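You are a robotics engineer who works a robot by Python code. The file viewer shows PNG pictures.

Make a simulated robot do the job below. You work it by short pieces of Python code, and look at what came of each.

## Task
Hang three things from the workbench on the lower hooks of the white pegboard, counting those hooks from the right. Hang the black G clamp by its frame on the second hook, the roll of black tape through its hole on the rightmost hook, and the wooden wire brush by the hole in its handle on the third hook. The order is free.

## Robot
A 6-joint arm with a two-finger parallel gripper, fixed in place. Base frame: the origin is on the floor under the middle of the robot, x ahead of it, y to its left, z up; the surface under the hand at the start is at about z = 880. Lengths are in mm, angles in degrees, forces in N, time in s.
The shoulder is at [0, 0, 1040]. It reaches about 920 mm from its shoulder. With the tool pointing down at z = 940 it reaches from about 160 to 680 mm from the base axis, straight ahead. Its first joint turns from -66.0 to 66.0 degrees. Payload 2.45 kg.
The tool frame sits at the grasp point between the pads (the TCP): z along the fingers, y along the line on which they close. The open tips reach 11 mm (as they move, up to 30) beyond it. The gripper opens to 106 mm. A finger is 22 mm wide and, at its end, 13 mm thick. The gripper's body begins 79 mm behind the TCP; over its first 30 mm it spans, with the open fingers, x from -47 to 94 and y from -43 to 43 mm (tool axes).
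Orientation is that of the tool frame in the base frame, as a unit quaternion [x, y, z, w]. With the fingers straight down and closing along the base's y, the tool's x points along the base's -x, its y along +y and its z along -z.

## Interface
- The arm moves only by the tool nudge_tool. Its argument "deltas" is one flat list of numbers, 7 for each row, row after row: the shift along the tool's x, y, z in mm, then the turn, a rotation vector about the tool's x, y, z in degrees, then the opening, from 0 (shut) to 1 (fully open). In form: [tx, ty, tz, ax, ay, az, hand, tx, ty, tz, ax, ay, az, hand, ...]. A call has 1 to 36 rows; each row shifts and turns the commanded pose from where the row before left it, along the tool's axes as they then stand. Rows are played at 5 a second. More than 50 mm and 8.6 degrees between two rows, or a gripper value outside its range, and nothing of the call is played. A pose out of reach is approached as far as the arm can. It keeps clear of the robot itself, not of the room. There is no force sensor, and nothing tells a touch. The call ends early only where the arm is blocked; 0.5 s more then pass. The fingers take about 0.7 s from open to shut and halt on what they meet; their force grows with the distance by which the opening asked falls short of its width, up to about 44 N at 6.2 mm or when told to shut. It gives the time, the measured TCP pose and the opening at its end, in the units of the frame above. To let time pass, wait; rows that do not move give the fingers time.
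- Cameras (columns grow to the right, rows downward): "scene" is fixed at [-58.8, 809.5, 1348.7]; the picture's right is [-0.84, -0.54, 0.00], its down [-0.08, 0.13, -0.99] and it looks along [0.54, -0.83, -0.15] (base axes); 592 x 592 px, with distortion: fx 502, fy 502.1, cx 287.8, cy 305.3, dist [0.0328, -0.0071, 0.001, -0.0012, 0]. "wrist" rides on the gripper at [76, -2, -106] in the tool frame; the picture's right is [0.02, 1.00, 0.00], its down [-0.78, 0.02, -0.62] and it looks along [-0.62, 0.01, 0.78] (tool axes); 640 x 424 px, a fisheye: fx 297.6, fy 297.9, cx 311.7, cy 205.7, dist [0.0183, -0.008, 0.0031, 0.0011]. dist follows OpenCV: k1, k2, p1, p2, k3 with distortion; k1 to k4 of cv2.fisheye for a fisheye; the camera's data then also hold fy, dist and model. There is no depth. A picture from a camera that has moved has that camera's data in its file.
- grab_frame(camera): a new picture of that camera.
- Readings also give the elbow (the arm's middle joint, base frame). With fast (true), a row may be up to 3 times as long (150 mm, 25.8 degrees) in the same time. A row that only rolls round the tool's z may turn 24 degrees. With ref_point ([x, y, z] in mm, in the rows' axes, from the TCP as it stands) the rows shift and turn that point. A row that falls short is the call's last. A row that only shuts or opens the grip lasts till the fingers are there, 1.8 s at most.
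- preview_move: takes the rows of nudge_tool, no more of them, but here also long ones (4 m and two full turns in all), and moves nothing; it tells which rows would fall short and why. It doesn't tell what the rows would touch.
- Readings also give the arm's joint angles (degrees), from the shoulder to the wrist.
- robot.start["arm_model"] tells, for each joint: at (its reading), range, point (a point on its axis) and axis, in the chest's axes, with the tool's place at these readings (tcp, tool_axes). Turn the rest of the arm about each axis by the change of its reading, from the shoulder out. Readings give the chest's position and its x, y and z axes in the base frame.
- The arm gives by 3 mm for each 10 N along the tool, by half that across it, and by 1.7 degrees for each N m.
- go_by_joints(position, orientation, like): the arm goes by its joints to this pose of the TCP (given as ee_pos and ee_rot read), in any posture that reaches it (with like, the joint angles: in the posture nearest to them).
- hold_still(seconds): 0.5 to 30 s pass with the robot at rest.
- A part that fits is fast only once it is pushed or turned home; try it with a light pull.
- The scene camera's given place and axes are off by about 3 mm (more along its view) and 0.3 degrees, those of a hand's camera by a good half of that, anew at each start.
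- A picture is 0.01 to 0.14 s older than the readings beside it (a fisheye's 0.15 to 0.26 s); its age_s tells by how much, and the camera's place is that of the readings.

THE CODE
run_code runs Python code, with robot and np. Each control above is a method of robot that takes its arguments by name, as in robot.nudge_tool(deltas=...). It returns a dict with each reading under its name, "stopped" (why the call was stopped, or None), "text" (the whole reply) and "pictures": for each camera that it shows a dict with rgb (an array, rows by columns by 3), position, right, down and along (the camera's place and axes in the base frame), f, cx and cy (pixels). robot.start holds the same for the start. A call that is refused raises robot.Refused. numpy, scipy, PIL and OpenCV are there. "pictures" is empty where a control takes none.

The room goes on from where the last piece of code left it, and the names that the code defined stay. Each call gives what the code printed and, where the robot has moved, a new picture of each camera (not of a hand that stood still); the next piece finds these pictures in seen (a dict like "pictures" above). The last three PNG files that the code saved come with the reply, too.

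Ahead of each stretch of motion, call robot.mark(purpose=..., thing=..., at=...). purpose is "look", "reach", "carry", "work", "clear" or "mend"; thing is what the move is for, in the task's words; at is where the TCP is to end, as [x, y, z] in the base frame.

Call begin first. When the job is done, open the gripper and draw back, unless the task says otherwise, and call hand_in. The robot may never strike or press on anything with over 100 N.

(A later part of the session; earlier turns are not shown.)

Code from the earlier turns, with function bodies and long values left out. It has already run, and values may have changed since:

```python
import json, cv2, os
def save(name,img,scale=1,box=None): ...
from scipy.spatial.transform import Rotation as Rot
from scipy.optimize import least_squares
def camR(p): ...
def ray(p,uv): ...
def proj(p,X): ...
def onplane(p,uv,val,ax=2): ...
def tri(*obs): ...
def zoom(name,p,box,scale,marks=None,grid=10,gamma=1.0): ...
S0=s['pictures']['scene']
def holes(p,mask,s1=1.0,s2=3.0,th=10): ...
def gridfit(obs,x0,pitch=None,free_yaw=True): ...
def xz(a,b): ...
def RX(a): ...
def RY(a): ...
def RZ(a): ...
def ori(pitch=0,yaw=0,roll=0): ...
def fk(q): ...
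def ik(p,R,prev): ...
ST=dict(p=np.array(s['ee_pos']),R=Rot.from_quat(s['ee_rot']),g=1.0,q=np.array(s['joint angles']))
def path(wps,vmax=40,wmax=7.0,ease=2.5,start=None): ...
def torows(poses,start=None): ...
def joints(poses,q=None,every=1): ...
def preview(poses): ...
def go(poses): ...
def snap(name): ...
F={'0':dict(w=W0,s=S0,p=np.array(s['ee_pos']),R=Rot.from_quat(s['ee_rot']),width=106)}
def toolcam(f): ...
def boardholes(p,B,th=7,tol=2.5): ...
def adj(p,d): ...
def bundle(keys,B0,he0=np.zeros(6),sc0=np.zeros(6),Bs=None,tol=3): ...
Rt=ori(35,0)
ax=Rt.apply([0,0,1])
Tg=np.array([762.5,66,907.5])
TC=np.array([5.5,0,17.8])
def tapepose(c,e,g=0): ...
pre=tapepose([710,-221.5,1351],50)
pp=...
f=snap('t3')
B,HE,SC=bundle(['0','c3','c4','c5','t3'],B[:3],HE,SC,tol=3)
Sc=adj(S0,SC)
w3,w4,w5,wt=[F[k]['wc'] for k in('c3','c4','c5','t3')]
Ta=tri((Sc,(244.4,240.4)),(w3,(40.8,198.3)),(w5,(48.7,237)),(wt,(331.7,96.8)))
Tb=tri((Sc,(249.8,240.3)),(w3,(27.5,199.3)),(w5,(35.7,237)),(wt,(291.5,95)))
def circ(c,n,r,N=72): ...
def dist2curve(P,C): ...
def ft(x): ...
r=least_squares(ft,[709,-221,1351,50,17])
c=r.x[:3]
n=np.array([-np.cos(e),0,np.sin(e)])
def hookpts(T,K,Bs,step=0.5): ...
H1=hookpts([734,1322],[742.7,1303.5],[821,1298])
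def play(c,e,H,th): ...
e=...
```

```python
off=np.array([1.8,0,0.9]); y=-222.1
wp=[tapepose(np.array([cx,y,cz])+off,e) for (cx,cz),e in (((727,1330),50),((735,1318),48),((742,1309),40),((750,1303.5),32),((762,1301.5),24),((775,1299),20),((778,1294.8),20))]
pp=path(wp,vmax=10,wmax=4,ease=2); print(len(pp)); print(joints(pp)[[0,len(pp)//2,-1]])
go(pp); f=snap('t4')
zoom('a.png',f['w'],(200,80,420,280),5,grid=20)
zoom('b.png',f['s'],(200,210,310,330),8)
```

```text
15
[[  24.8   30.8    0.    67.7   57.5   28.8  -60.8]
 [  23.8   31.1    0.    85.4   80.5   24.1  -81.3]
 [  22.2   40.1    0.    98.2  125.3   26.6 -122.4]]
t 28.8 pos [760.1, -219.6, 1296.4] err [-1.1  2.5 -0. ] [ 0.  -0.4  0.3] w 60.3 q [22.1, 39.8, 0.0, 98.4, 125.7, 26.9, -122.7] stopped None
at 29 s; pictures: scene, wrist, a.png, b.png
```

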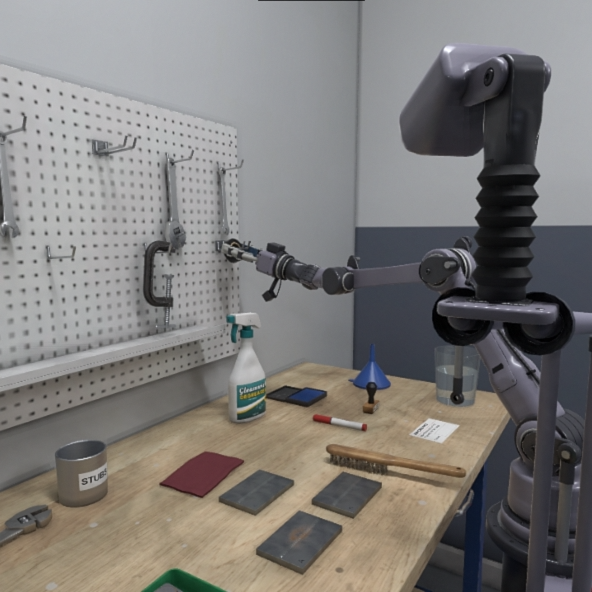

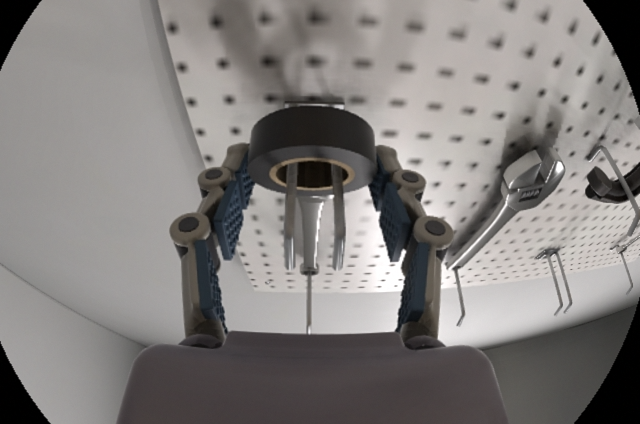

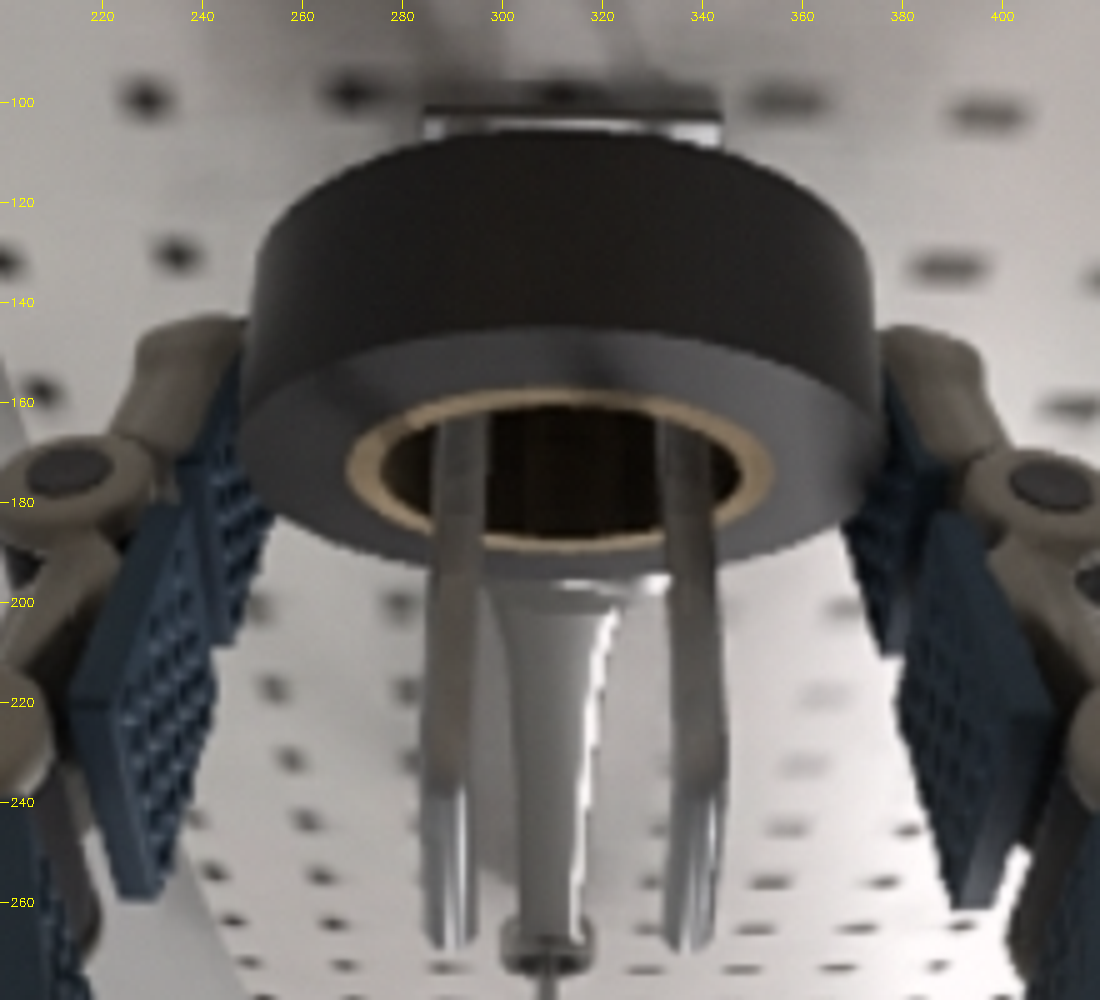

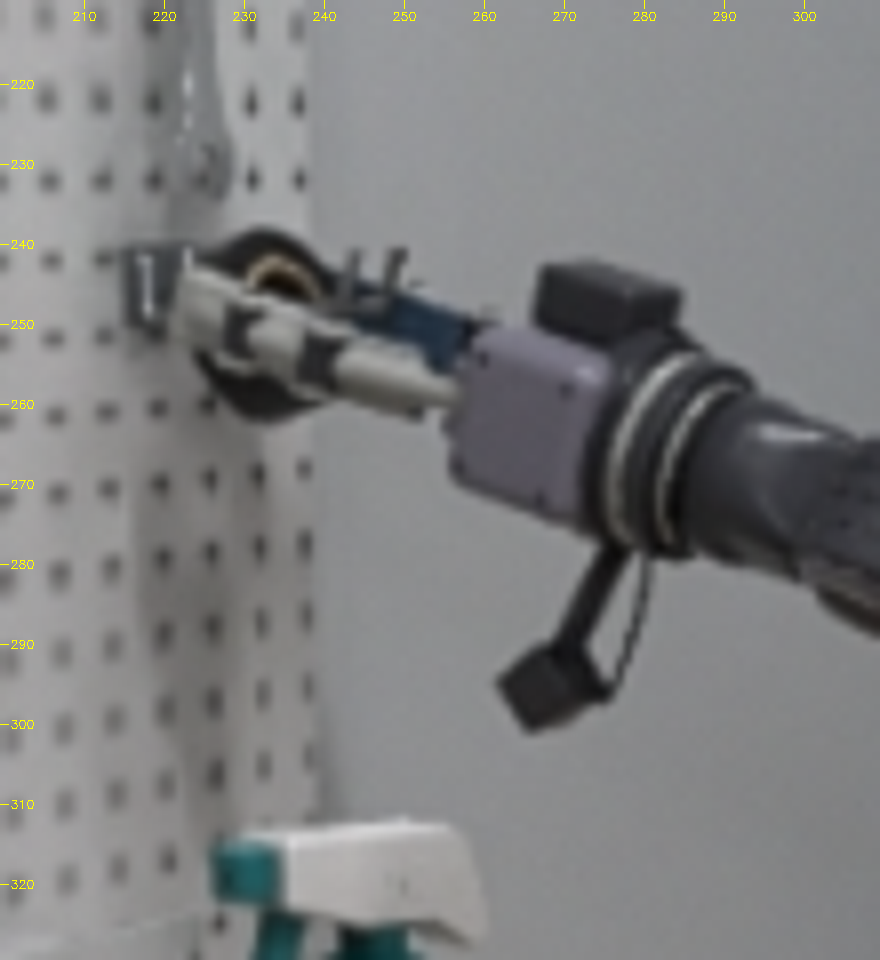

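```python
hole0=np.array([149.5,-82.5,912]); yawb=7.3; a0=RZ(yawb).apply([1,0,0])
def brushgrasp(hole,yaw,d,psi,zg=12):
    R=ori(-psi,yaw); G=hole+RZ(yaw).apply([d,0,0]); return G-R.apply([0,0,zg]),R
def brushR(e): # columns a, b, n
    a=np.array([-np.sin(np.radians(e)),0,-np.cos(np.radians(e))]); n=np.array([-np.cos(np.radians(e)),0,np.sin(np.radians(e))])
    return Rot.from_matrix(np.c_[a,np.cross(n,a),n])
for d,psi in ((70,24),(70,25),(80,24)):
    P,R=brushgrasp(hole0,yawb,d,psi); print(d,psi,'pick',P,ik(P,R,np.array([10,0,0,100,0,110,-20])))
    Rrel=R.inv()*RZ(yawb); hrel=R.inv().apply(hole0-P)
    q=np.array([-29,40,0,60,-37,40,-137.])
    for c,e in (((731,264.5,1341),55),((737,264.5,1329),55),((737,264.5,1329),60),((746,264.5,1311),53),((758,264.5,1301),20)):
        Rh=brushR(e)*Rrel.inv(); Ph=np.array(c)-Rh.apply(hrel); q2=ik(Ph,Rh,q); print('  ',e,Ph,q2)
P,R=brushgrasp(hole0,yawb,72,24.5); axb=R.apply([0,0,1])
p0=ST['p']; R0=ST['R']; rel=[(p0,R0,0.8)]
pp=rel+path([(p0+[-85,0,3],ori(98),0.8),(np.array([540,-170,1250.]),ori(55,0),0.6),(np.array([330,-85,1070.]),ori(-5,5),0.48),(P-axb*60,R,0.45)],vmax=40,start=rel[-1])
print(len(pp)); print(joints(pp)[::2]); preview(pp+[(P,R,0.45)])
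```

```text
70 24 pick [223.8 -73.  923. ] [ 10.9   6.6   0.  140.1  -7.9 112.7 -19.8]
   55 [ 663.4  264.5 1307. ] [ -29.5   35.7    0.    63.3  -39.3   41.7 -132.3]
   55 [ 669.4  264.5 1295. ] [ -29.2   35.5    0.    66.   -39.    41.5 -132.7]
   60 [ 666.7  264.5 1301.1] [ -28.7   45.6    0.    52.5  -33.5   44.8 -137. ]
   53 [ 679.6  264.5 1274.7] [ -28.8   34.1    0.    72.7  -41.    40.  -131.4]
   20 [ 722.1  264.5 1234.4] [-28.1  36.2   0.  104.8 -98.4  28.4 -82.6]
70 25 pick [224.  -73.  922.9] [ 10.7   7.5   0.  140.4  -8.2 113.7 -19.7]
   55 [ 663.3  264.5 1306.8] [ -29.6   34.4    0.    64.9  -40.5   41.1 -131.4]
   55 [ 669.3  264.5 1294.8] [ -29.3   34.4    0.    67.5  -40.3   40.9 -131.7]
   60 [ 666.5  264.5 1300.9] [ -28.9   42.     0.    56.7  -34.6   44.2 -136.1]
   53 [ 679.5  264.5 1274.5] [ -28.9   33.3    0.    74.   -42.3   39.4 -130.3]
   20 [ 722.1  264.5 1234.2] [ -28.1   36.5    0.   105.5 -100.5   28.5  -80.7]
80 24 pick [233.7 -71.7 923. ] [ 10.4   8.1   0.  139.8  -7.7 112.8 -19.2]
   55 [ 655.2  264.5 1301.3] [ -29.9   32.5    0.    66.7  -39.7   42.  -131.8]
   55 [ 661.2  264.5 1289.3] [ -29.6   32.6    0.    69.2  -39.4   41.8 -132.2]
   60 [ 658.   264.5 1296.1] [ -29.2   38.7    0.    59.8  -33.9   45.1 -136.5]
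   53 [ 671.6  264.5 1268.7] [ -29.2   31.7    0.    75.4  -41.4   40.3 -130.9]
   20 [ 718.7  264.5 1225. ] [-28.3  36.1   0.  106.8 -98.4  28.5 -82.6]
24
[[  22.2   40.1    0.    98.2  125.3   26.6 -122.4]
 [  23.5   33.5    0.   100.4  119.5   26.5 -116.8]
 [  26.9   19.3    0.   100.3   98.6   27.2  -97.6]
 [  28.    10.3    0.    94.3   70.1   29.5  -72.5]
 [  27.     4.5    0.    88.7   46.6   35.   -52.2]
 [  25.4    0.7    0.    84.    29.9   43.6  -38.6]
 [  23.4   -2.     0.    82.2   18.7   54.3  -30.9]
 [  20.5   -4.     0.    84.    10.3   65.7  -25.3]
 [  17.2   -5.2    0.    89.4    4.1   77.9  -21.2]
 [  14.1   -4.9    0.    98.    -0.4   90.7  -18.8]
 [  11.4   -2.7    0.   110.6   -4.3  103.1  -17.9]
 [   9.6    1.9    0.   124.    -7.1  112.3  -18.2]]
every row is in reach
at 29 s; pictures: scene, wrist
```

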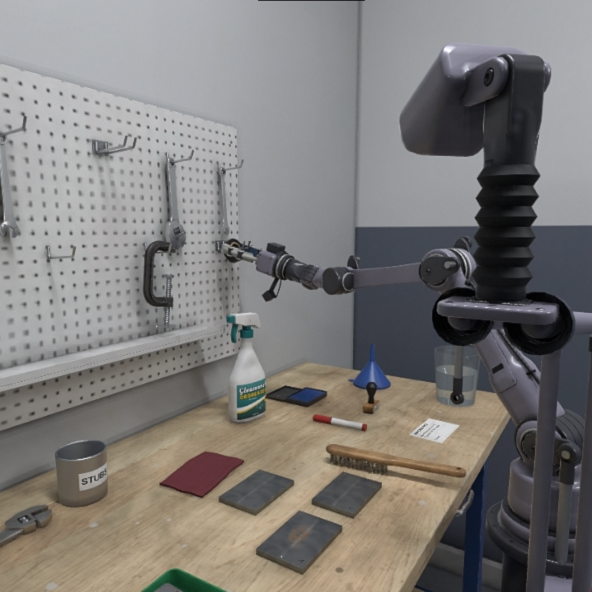

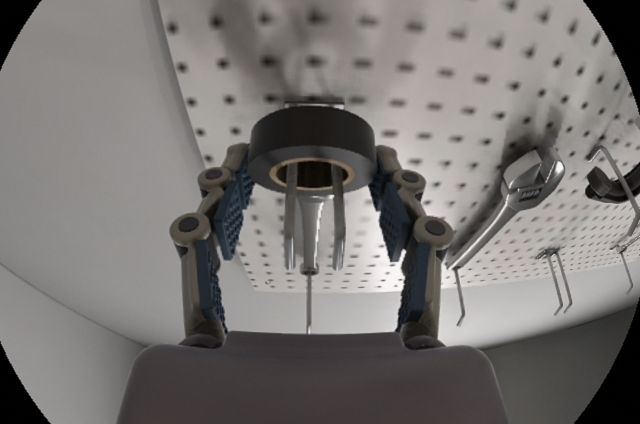

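```python
robot.mark(purpose='clear',thing='roll of black tape',at=[672,-220,1299])
pp=rel+path([(p0+[-89,2,3],ori(97),0.8)],vmax=30,ease=2,start=rel[-1])
go(pp); f=snap('t5')
zoom('c.png',f['w'],(200,60,420,280),4,grid=20)
robot.mark(purpose='reach',thing='wooden wire brush',at=[float(x) for x in np.round(P)])
pp=path([(np.array([540,-170,1250.]),ori(55,0),0.6),(np.array([330,-85,1070.]),ori(-5,5),0.48),(P-axb*55,R,0.45)],vmax=40,wmax=7.5)
go(pp); f=snap('b1')
zoom('a.png',f['w'],(230,0,400,170),6,grid=10)
zoom('b.png',f['s'],(315,380,490,490),7)
```

```text
t 30.8 pos [670.1, -218.3, 1298.8] err [-2.1  1.8 -0.6] [ 0.1 -0.2  0.1] w 85.2 q [26.1, 21.4, 0.0, 101.9, 106.0, 27.1, -104.2] stopped None
t 35.3 pos [248.1, -68.2, 972.6] err [-0.4  1.6 -0.4] [-0.1  0.1 -0.1] w 47.3 q [9.4, 2.9, 0.0, 127.0, -7.6, 113.5, -18.2] stopped None
at 35 s; pictures: scene, wrist, c.png, a.png, b.png
```

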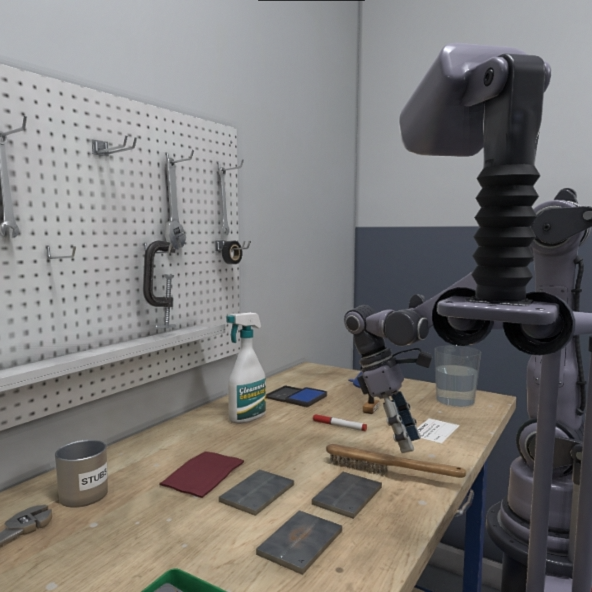

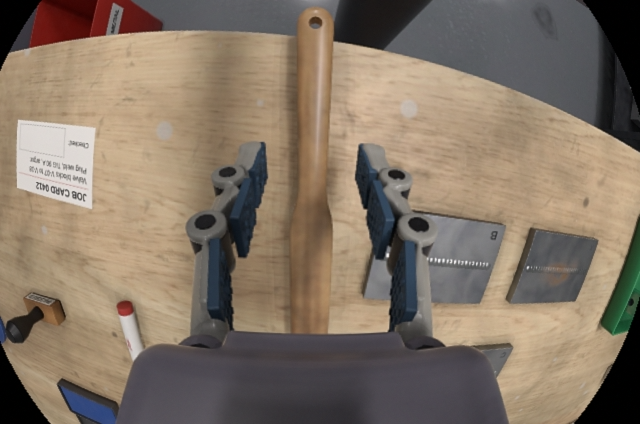

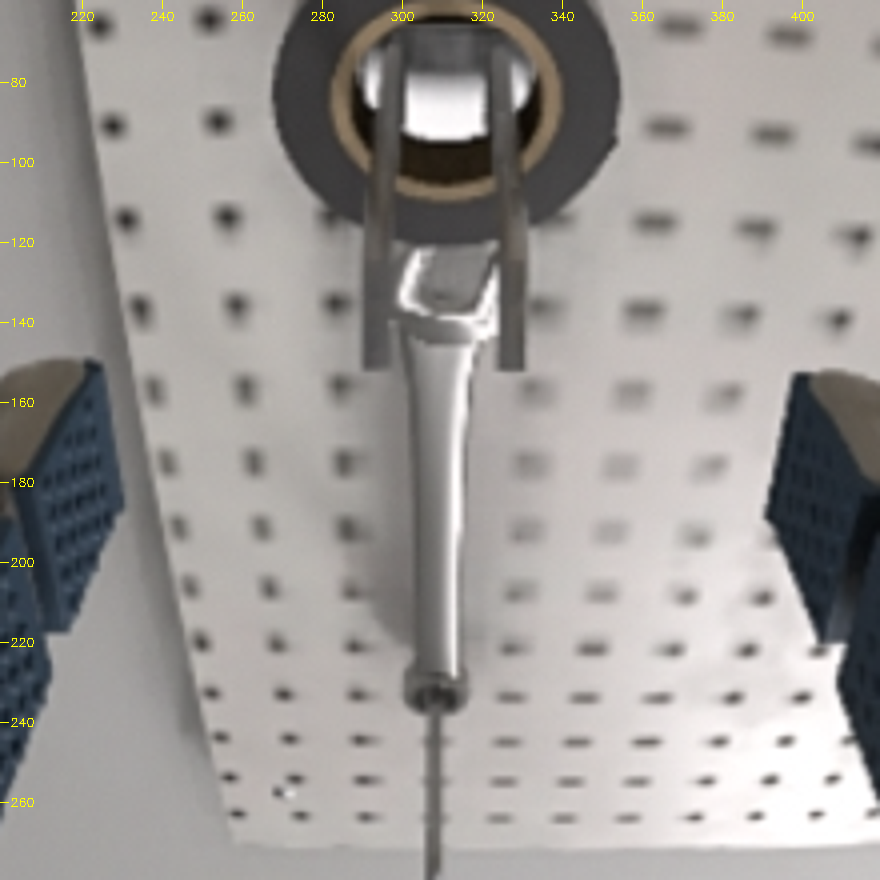

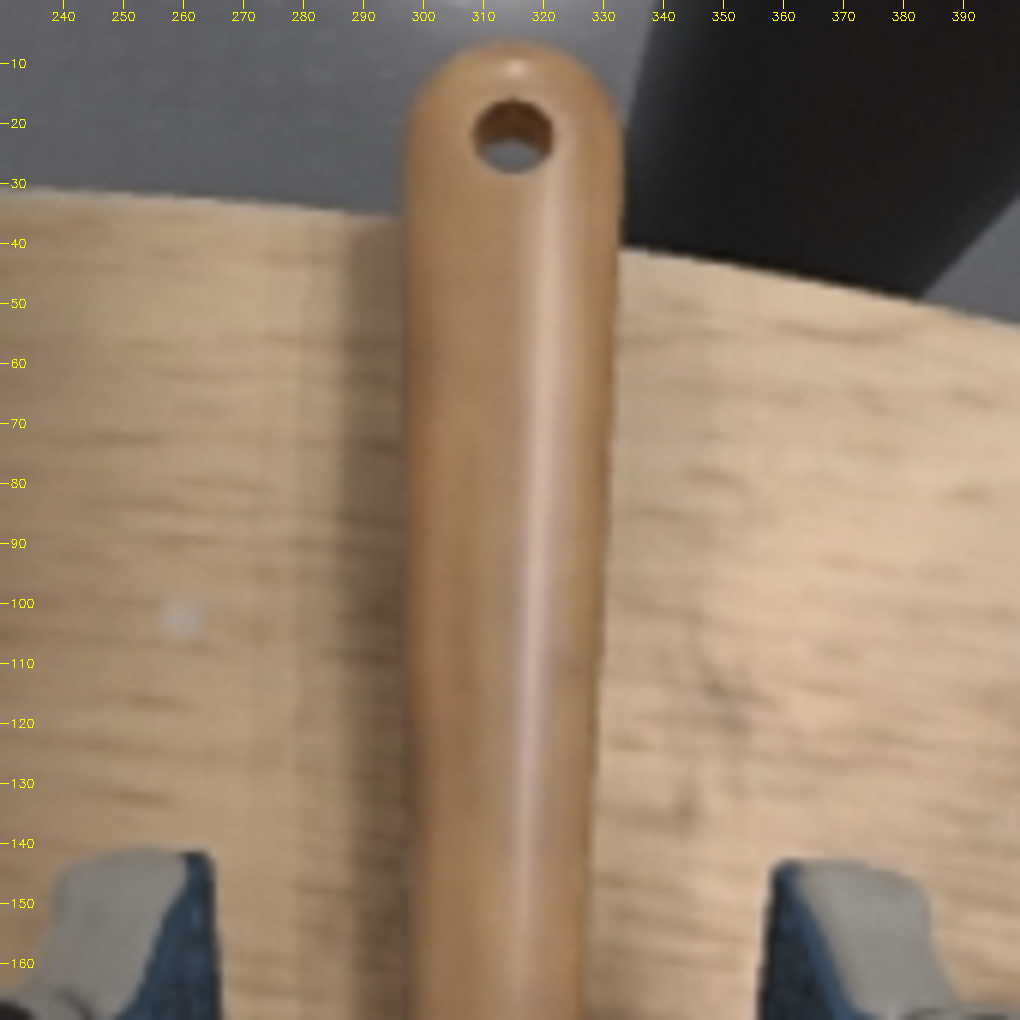

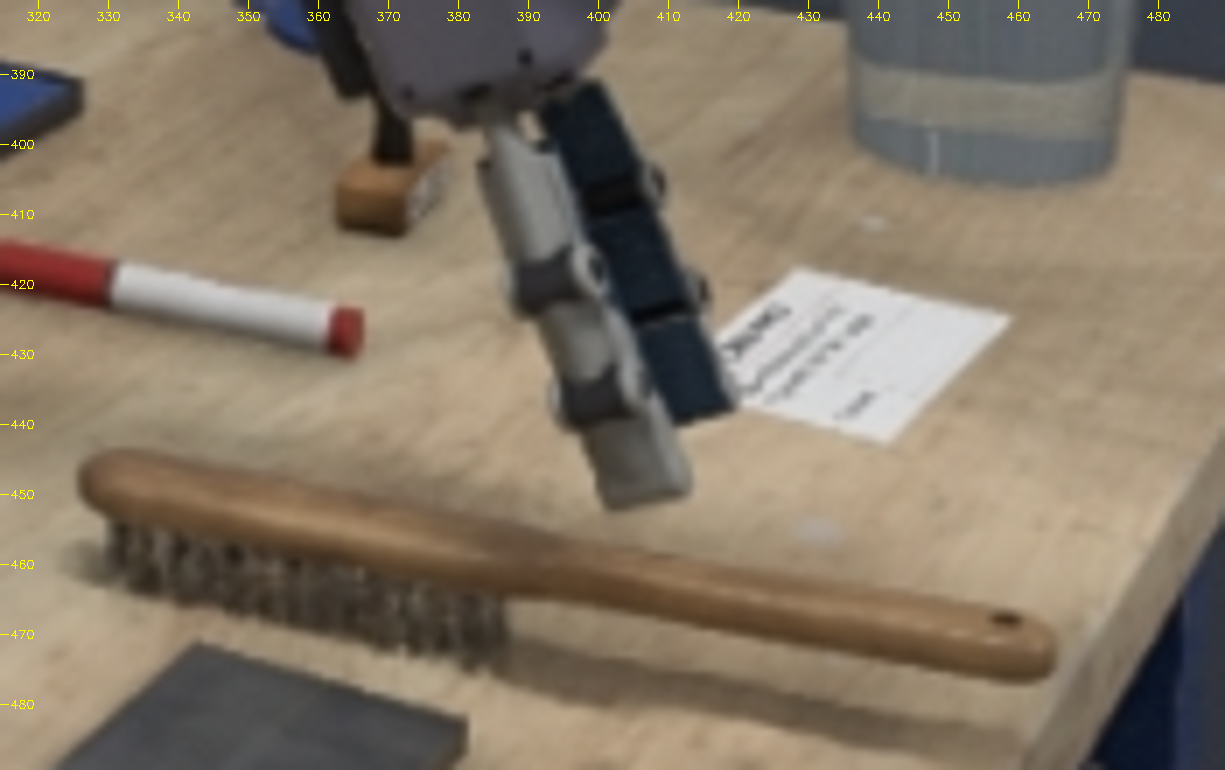

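```python
wb=adj(F['b1']['w'],HE); w0=F['0']['wc']
ht,res=tri((wb,(315,22.1)),(Sc,(458.2,467.8))); print('hole top',ht,res)
I=onplane(wb,[(308.3,22),(321.7,22),(315,15.9),(315,28.4)],ht[2]); print(I,np.linalg.norm(I[0]-I[1]),np.linalg.norm(I[2]-I[3]))
d=ray(wb,(315,22.4)); a0=RZ(7.3).apply([1,0,0]); t=((I[2]-wb['position'])@a0)/(d@a0); print('far bottom rim',wb['position']+d*t)
g=wb['rgb'].astype(float)
for v,(ul,ur) in {25:(296.3,333.5),80:(297.3,331),140:(298.3,327.8),240:(291.5,332),320:(292,327.5)}.items():
    E=onplane(wb,[(ul,v),(ur,v)],913); print(v,E.mean(0),np.linalg.norm(E[0]-E[1]))
print('end',onplane(wb,(315,6.2),914))
def vplane(p,uv,P0,yaw):
    n=RZ(yaw).apply([0,1,0]); d=ray(p,uv); return p['position']+d*(((P0-p['position'])@n)/(d@n))[:,None]
print(vplane(Sc,[(420,460.3),(420,470.8),(455,465.3),(455,476.6),(350,445.5),(350,457),(326,448),(330,462),(386,473),(386,464)],ht,7.3))
zoom('a.png',wb,(290,0,340,45),20,grid=5)
zoom('b.png',wb,(270,160,360,340),6,grid=10)
```

```text
hole top [150.5 -80.6 920.3] [array([-0.4, -1.5]), array([-0.5,  0.1])]
[[152.  -84.4 920.3]
 [150.8 -76.1 920.3]
 [147.1 -80.9 920.3]
 [155.8 -79.6 920.3]] 8.364473437081394 8.811194723857662
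far bottom rim [147.1 -80.7 908.4]
25 [150.6 -80.3 913. ] 24.124111736687574
80 [188.3 -75.4 913. ] 21.501503128588624
140 [227.1 -70.5 913. ] 18.969390081557695
240 [294.4 -61.6 913. ] 28.004225583516806
320 [361.2 -53.6 913. ] 27.67079436160175
end [137.3 -82.2 914. ]
[[217.1 -72.1 920.6]
 [216.4 -72.2 900. ]
 [155.2 -80.  924.3]
 [154.3 -80.1 902.8]
 [353.4 -54.6 922.8]
 [353.  -54.7 898.7]
 [404.1 -48.2 907.5]
 [395.1 -49.3 879.3]
 [280.2 -64.  881.2]
 [280.6 -64.  899.5]]
at 35 s; pictures: a.png, b.png
```

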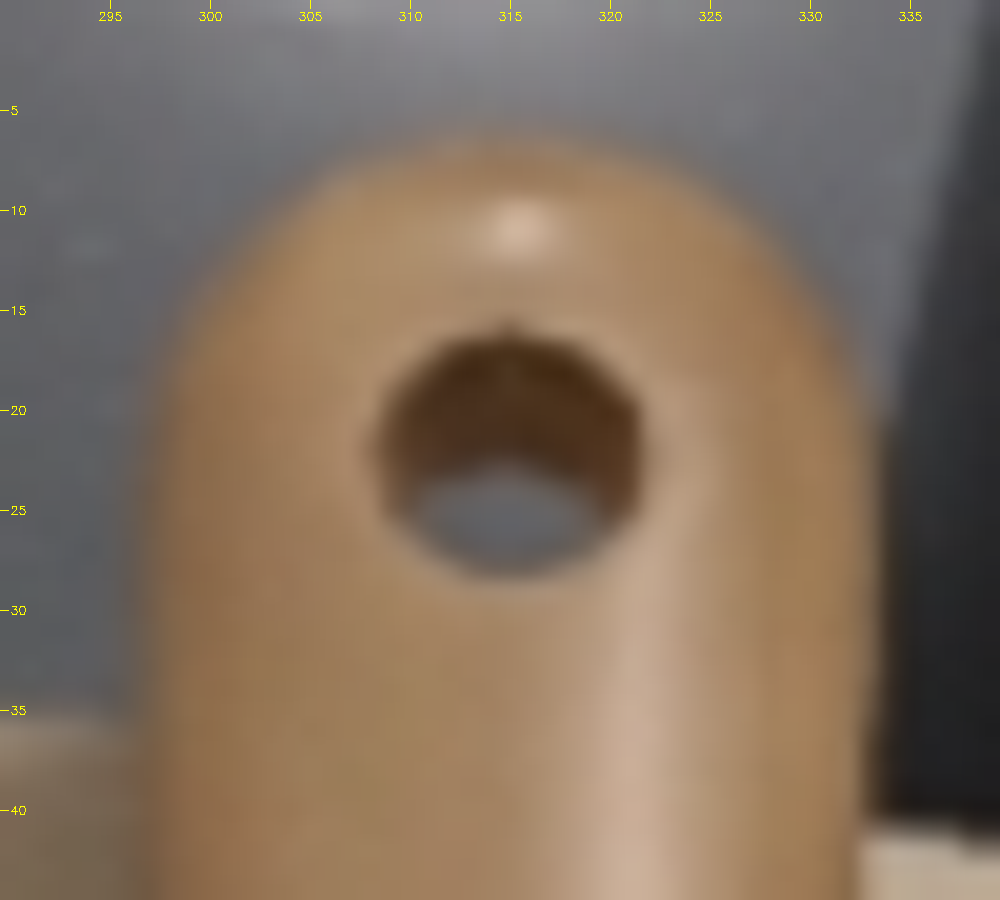

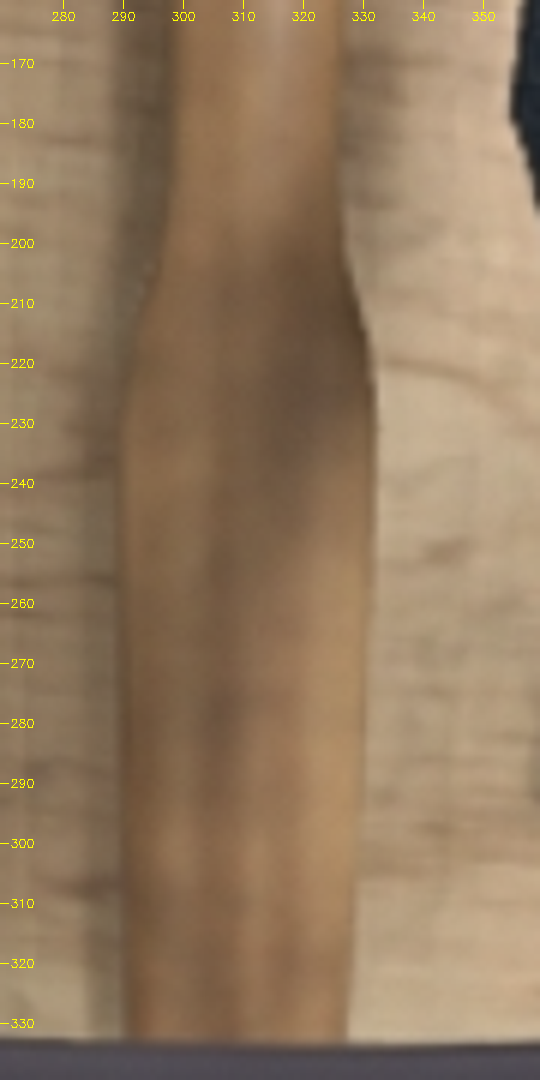

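```python
P,R=brushgrasp(np.array([151,-81.4,910.8]),7.3,70,24.5)
print(P,ik(P,R,ST['q']))
pp=path([(P,R,0.42)],vmax=22,ease=2)
go(pp+[(P,R,0.0)]); f=snap('b2')
zoom('a.png',f['w'],(230,0,400,200),5,grid=10)
zoom('b.png',f['s'],(315,400,490,490),7)
```

```text
[225.4 -71.9 921.7] [ 10.6   7.5   0.  140.6  -8.  113.2 -19.5]
t 37.3 pos [223.9, -72.1, 921.2] err [-1.5 -0.2 -0.5] [-0.1  0.3 -0.1] w 20.3 q [10.4, 7.4, 0.0, 140.6, -8.0, 113.4, -19.3] stopped None
at 37 s; pictures: scene, wrist, a.png, b.png
```

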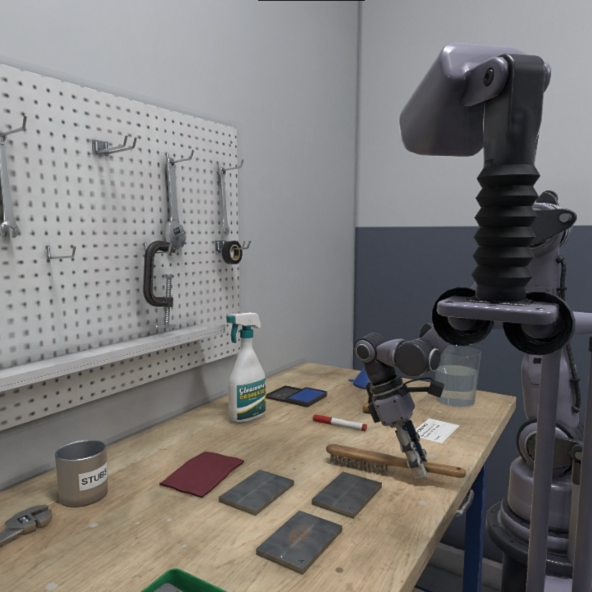

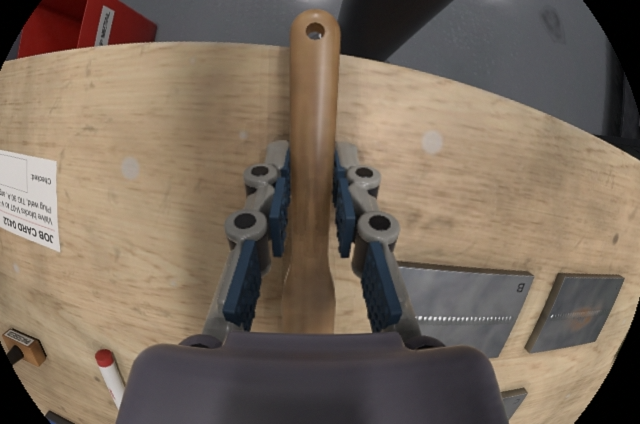

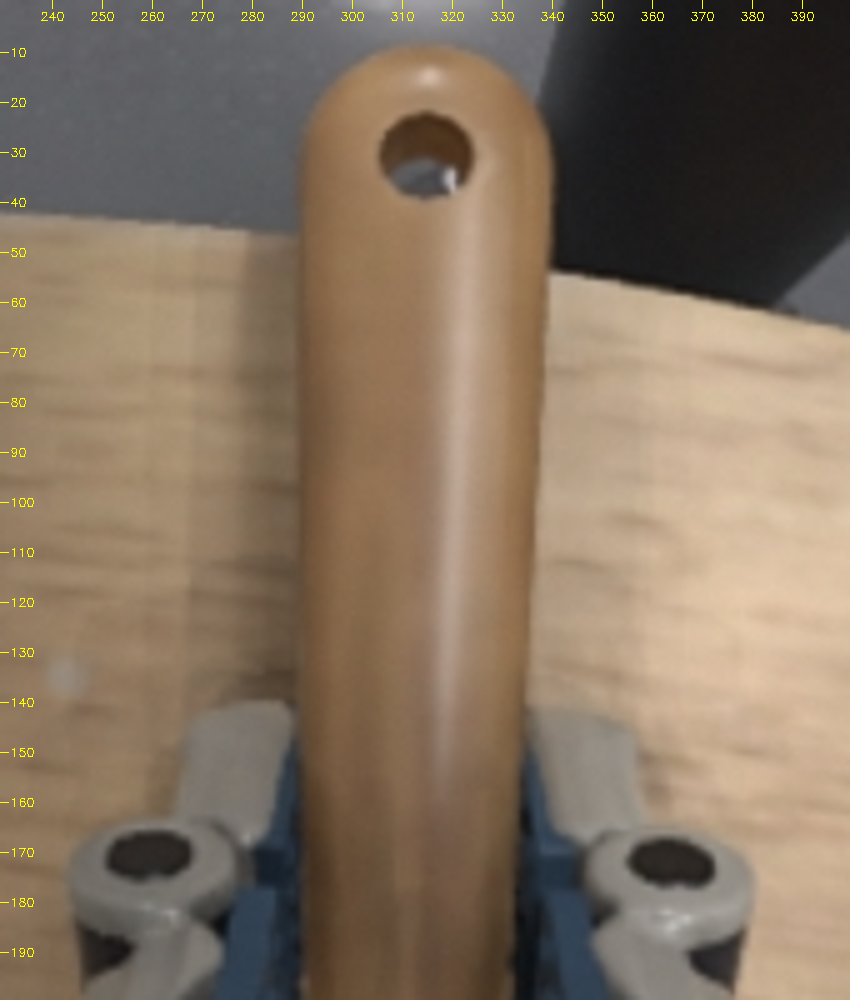

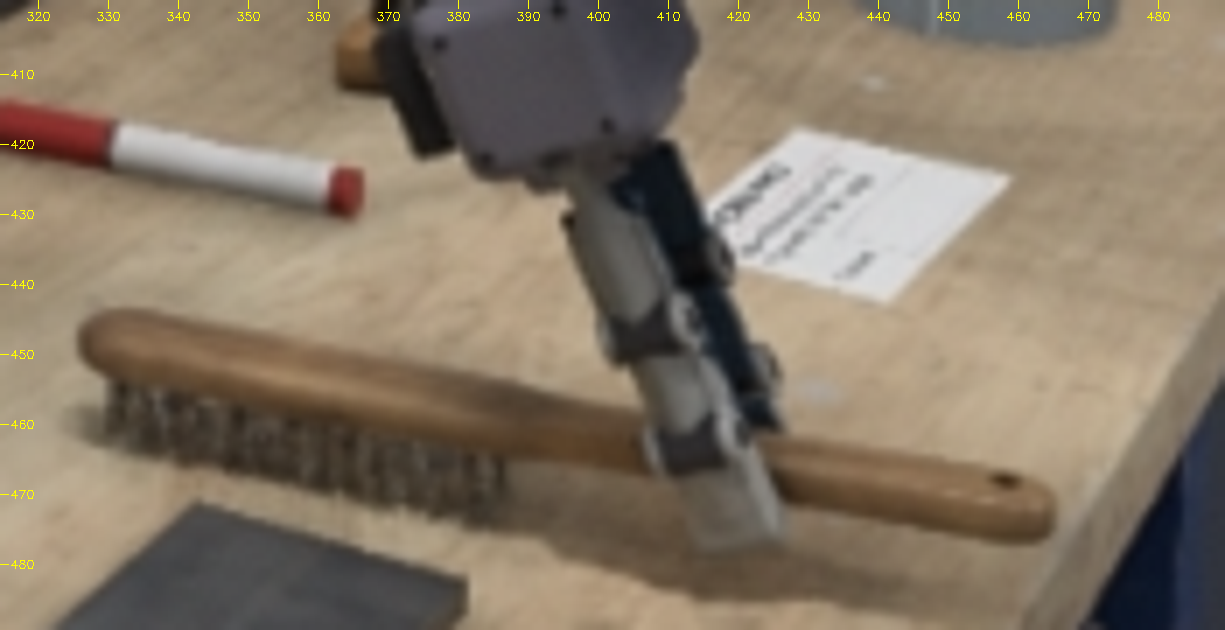

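```python
wb2=adj(F['b2']['w'],HE)
print(tri((wb2,(314.8,30.7)),(wb,(315,22.1)),(Sc,(458.2,467.8))))
I=onplane(wb2,[(305.3,30.7),(324.4,30.7),(314.8,22),(314.8,39.2)],920.3); print(I,np.linalg.norm(I[0]-I[1]),np.linalg.norm(I[2]-I[3]))
d=ray(wb2,(314.8,31.3)); t=((I[2]-wb2['position'])@a0)/(d@a0); print('far bottom rim',wb2['position']+d*t)
htop=I[2:].mean(0)
Rrel=ST['R'].inv()*RZ(7.3)      # brush axes in the tool frame
hrel=ST['R'].inv().apply(htop-[0,0,7]-np.array([224.6,-71,921.3])); print('hole in tool',hrel)
def bpose(c,e,yaw=180,g=0):
    Rb=RZ(yaw)*RY(90-e); R=Rb*Rrel.inv(); return (np.array(c,float)-R.apply(hrel),R,g)
def bposeT(p,e,yaw): return (np.array(p,float),RZ(yaw)*RY(90-e)*Rrel.inv(),0)
T3=np.array([741.7,264.3,1320.7]); nn=lambda e:np.array([-np.cos(np.radians(e)),0,np.sin(np.radians(e))])
pre=bpose(T3+nn(55)*24+[0,-23,0],55)
pp=path([bposeT([232,-69,975],91,10),bposeT([360,20,1120],84,70),bposeT([540,160,1255],66,140),pre],vmax=38,wmax=7.5)
print(len(pp)); print(joints(pp)[::2]); preview(pp)
ends=np.array([p+R.apply(hrel+Rrel.apply([255,0,-30])) for p,R,g in pp]); print(ends[::3])
```

```text
(array([151.2, -80.3, 920.1]), [array([-0.8, -3.5]), array([-0.1, -0.2]), array([-1. ,  0.2])])
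[[153.6 -83.9 920.3]
 [152.3 -75.5 920.3]
 [148.7 -80.3 920.3]
 [157.1 -79.2 920.3]] 8.494031541718009 8.51366341720393
far bottom rim [148.6 -80.1 907.2]
hole in tool [62.4  0.4 37.2]
28
[[  10.4    6.     0.   138.5   -8.   113.1  -19.7]
 [   8.3   -2.2    0.   124.2   -9.   112.1  -22.4]
 [   1.3   -3.7    0.   114.9  -13.2  111.9  -30.4]
 [  -6.    -1.5    0.   108.4  -17.1  111.4  -38. ]
 [ -12.5    2.2    0.   102.9  -21.   110.3  -46.4]
 [ -17.7    6.1    0.    97.3  -24.8  108.2  -55.9]
 [ -23.1    8.8    0.    92.3  -30.9  104.6  -64. ]
 [ -27.5   11.7    0.    87.6  -36.4   99.9  -72.5]
 [ -30.7   14.7    0.    83.3  -41.2   93.9  -81.4]
 [ -32.7   17.8    0.    79.2  -45.    86.5  -90.9]
 [ -33.3   21.     0.    75.4  -47.2   77.8 -101. ]
 [ -32.4   22.8    0.    72.9  -47.6   65.4 -109.7]
 [ -30.2   26.2    0.    70.2  -44.9   52.  -120.7]
 [ -27.7   30.9    0.    67.2  -39.    41.3 -132.7]]
every row is in reach
[[ 407.1  -47.   891.4]
 [ 415.7   -1.3  968. ]
 [ 424.3   86.  1014.1]
 [ 424.4  165.2 1050.1]
 [ 413.7  217.7 1082.5]
 [ 406.4  249.  1109.1]
 [ 410.4  260.2 1132.2]
 [ 435.9  255.4 1151. ]
 [ 491.3  246.8 1163.7]
 [ 536.3  241.3 1169.5]]
at 37 s; pictures: scene, wrist
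```

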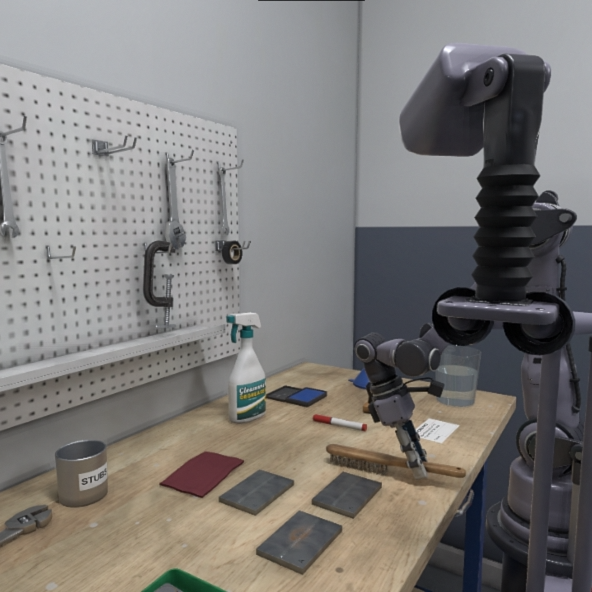

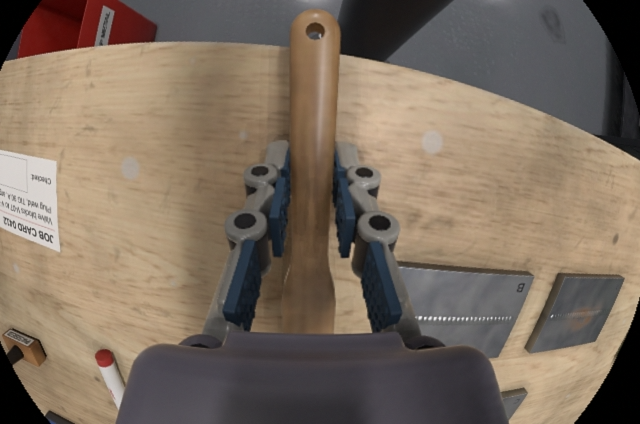

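```python
robot.mark(purpose='carry',thing='wooden wire brush',at=[720,264,1235])
pp1=path([bposeT([232,-69,975],91,10)],vmax=25,ease=1.5)
r=go(pp1); f=snap('b3')
A=cv2.cvtColor(F['b2']['w']['rgb'],cv2.COLOR_RGB2GRAY); Bi=cv2.cvtColor(f['w']['rgb'],cv2.COLOR_RGB2GRAY)
m=cv2.matchTemplate(Bi[0:110,280:350],A[12:48,298:332],cv2.TM_CCOEFF_NORMED); _,sc_,_,loc=cv2.minMaxLoc(m); sh=(loc[0]+280-298,loc[1]-12); print(sc_,sh)
zoom('c.png',f['w'],(270,0,360,80),8,grid=10)
if sc_>0.7 and abs(sh[0])<=2 and abs(sh[1])<=2:
    pp=path([bposeT([360,20,1120],84,70),bposeT([540,160,1255],66,140),pre],vmax=38,wmax=7.5)
    go(pp); f=snap('b4')
    zoom('a.png',f['w'],(260,0,400,100),9,grid=10)
    zoom('b.png',f['s'],(30,170,230,350),6)
```

```text
t 38.5 pos [230.6, -66.4, 975.1] err [-1.4  2.6  0.1] [-0.2  0.2 -0. ] w 20.3 q [9.0, -1.5, 0.0, 126.1, -8.3, 112.4, -20.7] stopped None
0.9688436985015869 (0, 0)
t 44.1 pos [663.1, 242.6, 1307.3] err [-1.1  0.9  1.8] [-0.2 -0.3  0. ] w 20.3 q [-27.5, 31.1, 0.0, 67.0, -38.6, 39.9, -134.1] stopped None
at 44 s; pictures: scene, wrist, c.png, a.png, b.png
```

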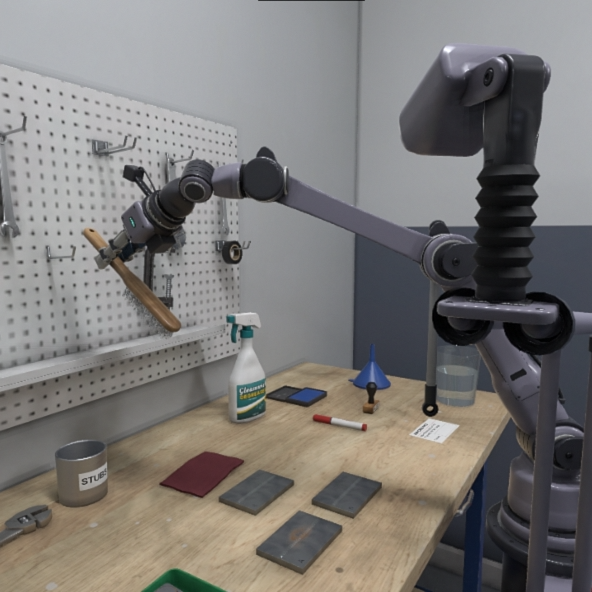

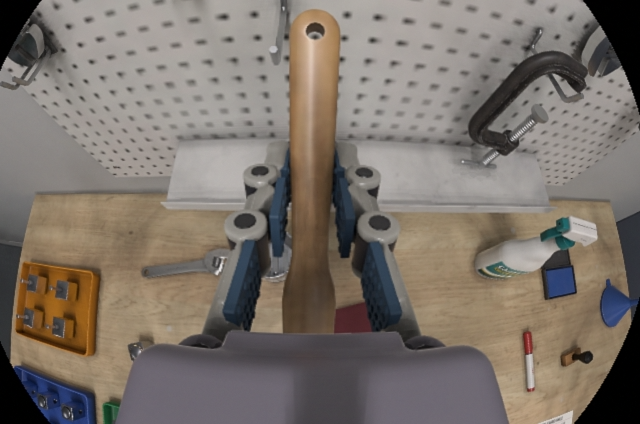

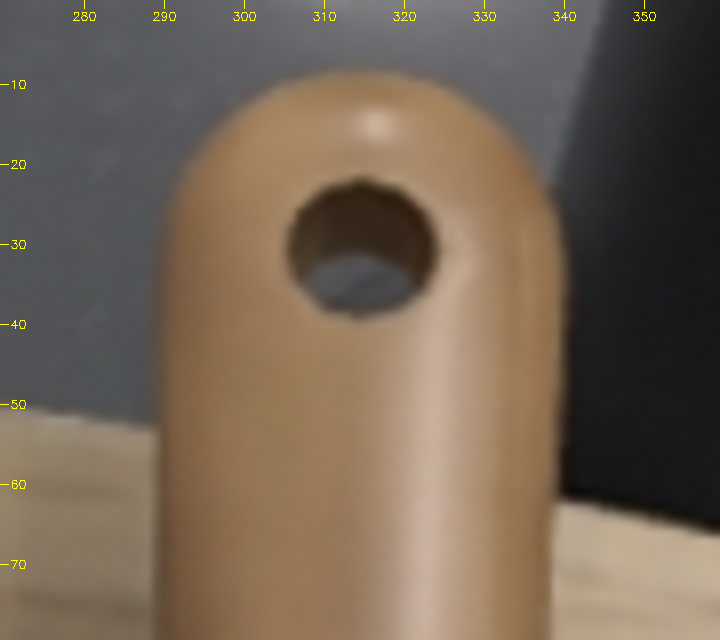

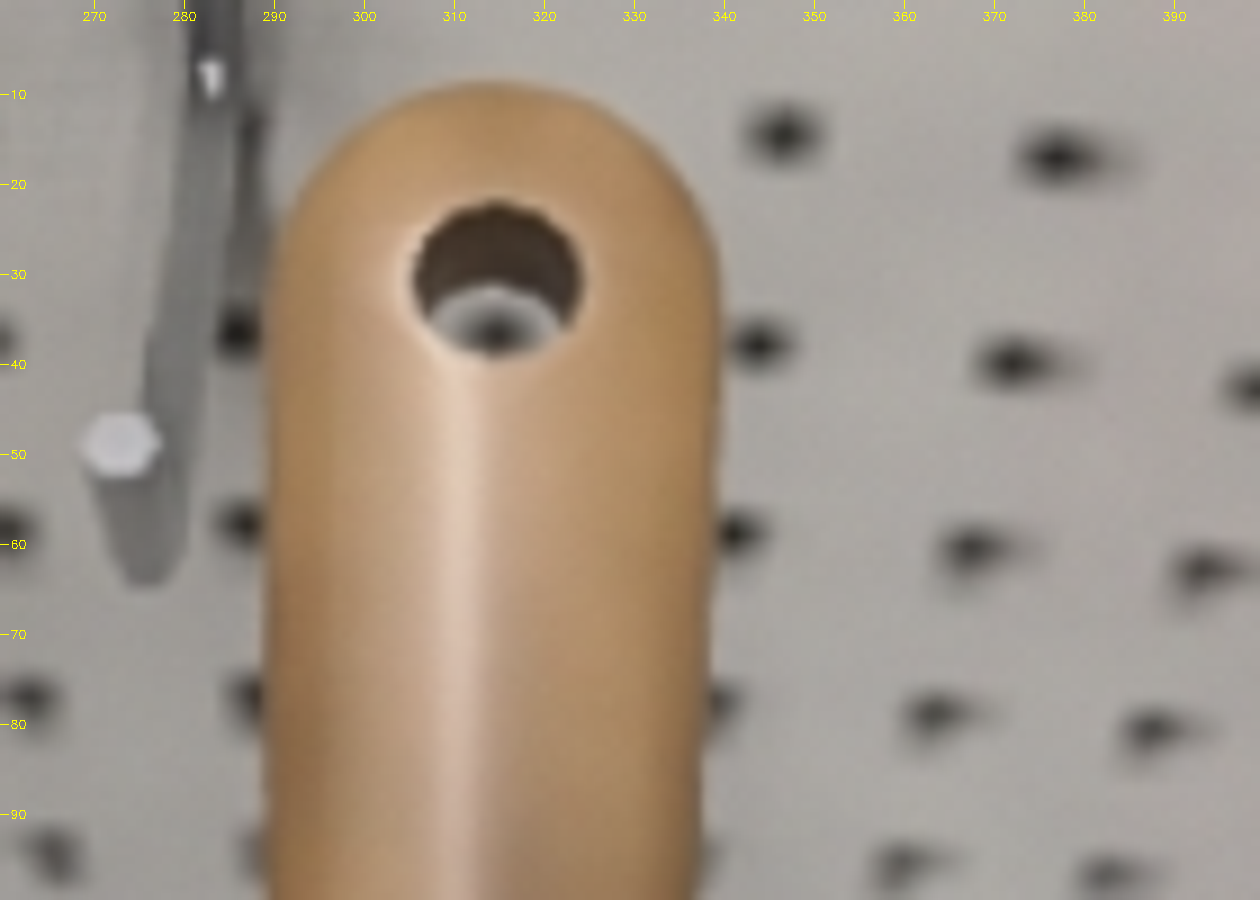

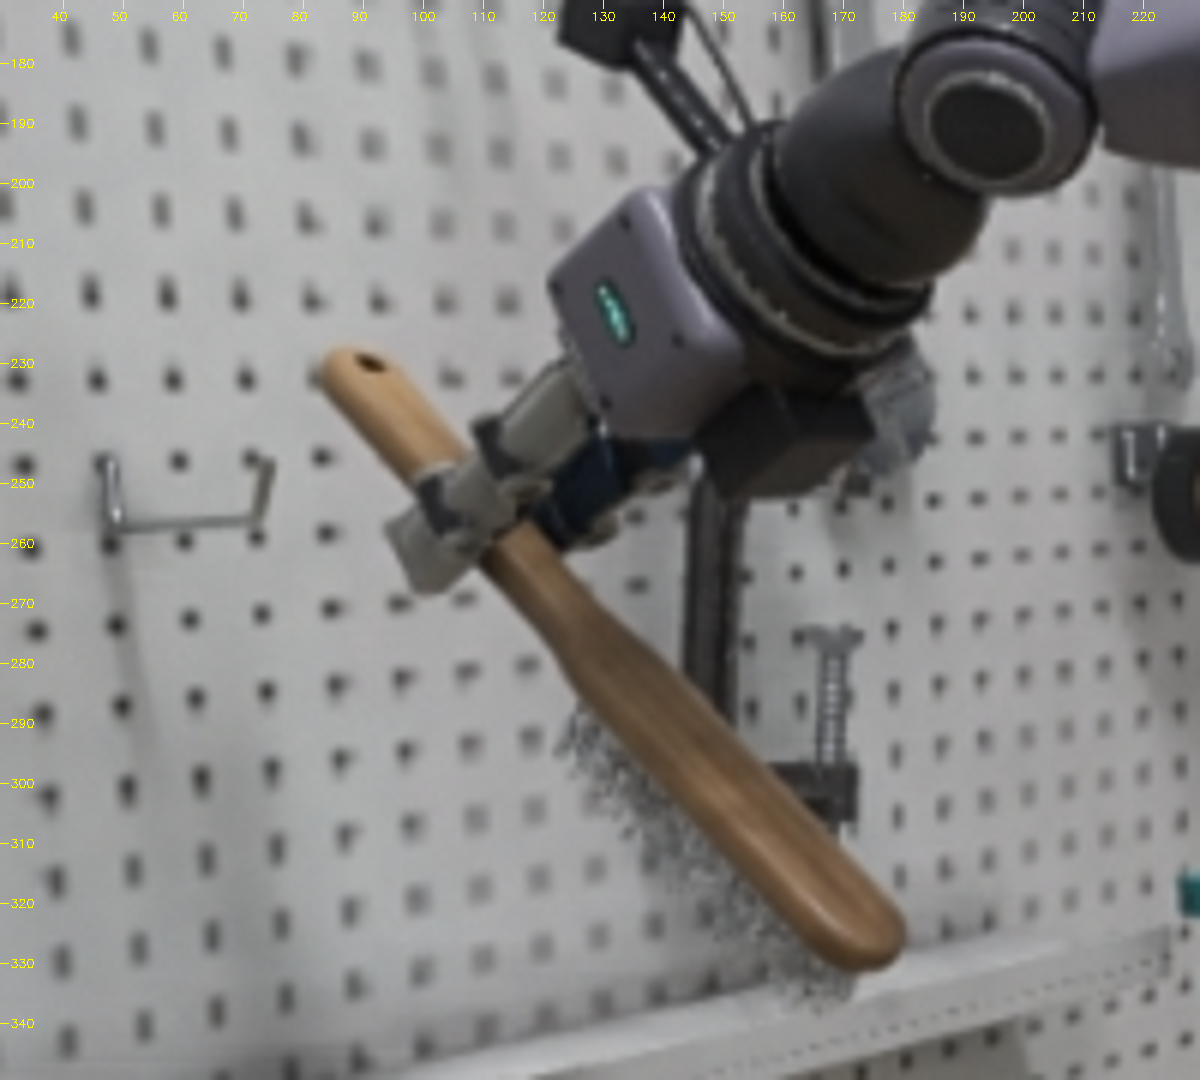

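```python
np.set_printoptions(precision=2)
keys=['0','c3','c4','c5','t3','t4','t5','b4']
B,HE,SC=bundle(keys,B[:3],HE,SC,tol=5)
B,HE,SC=bundle(keys,B[:3],HE,SC,tol=2)
np.set_printoptions(precision=1)
Sc=adj(S0,SC); w3,w4,w5,wb4=[F[k]['wc'] for k in('c3','c4','c5','b4')]
T3,res=tri((Sc,(74.5,245.8)),(w4,(561.3,275)),(wb4,(272.9,48.9))); print('tip',T3,res)
print('bend',tri((Sc,(72.3,256)),(w4,(566,251)),(wb4,(276,61))))
print('hole top',tri((Sc,(91.6,229.9)),(wb4,(314.8,30.6))))
cb=camR(wb2).T@(htop-wb2['position']); print('hole top by in-hand',wb4['position']+camR(wb4)@cb, 'cmd',ST['p']+ST['R'].apply(hrel)+7*nn(55))
print('lip',tri((Sc,(224.3,323.5)),(wb4,(551,209))),tri((w5,(600,42)),(wb4,(163,206))))
zoom('a.png',wb4,(150,180,240,225),12,grid=10)
zoom('b.png',wb4,(480,180,570,225),12,grid=10)
zoom('c.png',F['b4']['s'],(60,215,110,265),18,grid=5)
```

```text
n [194, 526, 387, 585, 310, 182, 253, 242] 559 med 0.6225772417355685
B [ 825.09 -293.59 1317.79    0.04] [0.52 0.3  0.27 0.03] 
he [ 0.52  1.07 -3.68 -0.14  0.02  0.19] [0.28 0.41 0.4  0.04 0.04 0.04] 
sc [-0.53 -0.46 -3.2  -0.02 -0.13  0.03]
[[ 0.49  0.22 -0.18 -0.04 -0.02 -0.12]
 [-0.16  0.18 -0.86 -0.07 -0.06  0.06]
 [-0.65  1.74 -0.31  0.01  0.03 -0.06]
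 [-0.37 -0.08 -0.48  0.02 -0.03  0.02]
 [ 2.01  0.3  -0.26  0.13  0.01  0.1 ]
 [-0.42 -0.38  1.05 -0.04  0.07 -0.17]
 [-0.8  -1.74  0.17  0.07 -0.05  0.  ]
 [-0.06 -0.15  0.69 -0.13  0.06  0.22]]
n [194, 508, 274, 545, 233, 139, 148, 251] 558 med 0.5554188001793486
B [ 825.23 -293.78 1317.8     0.04] [0.52 0.3  0.27 0.03] 
he [ 0.61  1.19 -3.58 -0.12 -0.01  0.18] [0.27 0.41 0.4  0.04 0.04 0.04] 
sc [-0.47 -0.5  -2.96 -0.02 -0.13  0.03]
[[ 0.4   0.21 -0.28 -0.06 -0.01 -0.11]
 [-0.47  0.02 -0.85 -0.09 -0.03  0.07]
 [-0.4   1.08 -0.39 -0.06  0.   -0.02]
 [-0.48 -0.21 -0.43  0.01 -0.02  0.02]
 [ 0.89  0.63 -0.19  0.14  0.09  0.06]
 [ 0.18 -0.38  0.82 -0.02 -0.02 -0.17]
 [-0.04 -1.15  0.43  0.13 -0.11 -0.01]
 [-0.04 -0.09  0.7  -0.09  0.09  0.23]]
tip [ 741.4  264.9 1320.3] [array([0.2, 0.3]), array([-0.3,  0.2]), array([-0.7, -0.3])]
bend (array([ 750.7,  264.9, 1302.2]), [array([-0.2,  0.2]), array([-0.7,  0.6]), array([-0.2,  0.5])])
hole top (array([ 721.4,  242.6, 1347.9]), [array([0.4, 0.3]), array([-1.2, -1.5])])
hole top by in-hand [ 721.1  242.1 1347.3] cmd [ 723.9  241.3 1346.1]
lip (array([ 723.1, -107.4, 1122.4]), [array([-1.2,  0.7]), array([2., 1.])]) (array([ 751.2,  403.4, 1112.5]), [array([23.6,  8.2]), array([ 15.6, -18.7])])
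at 44 s; pictures: a.png, b.png, c.png
```

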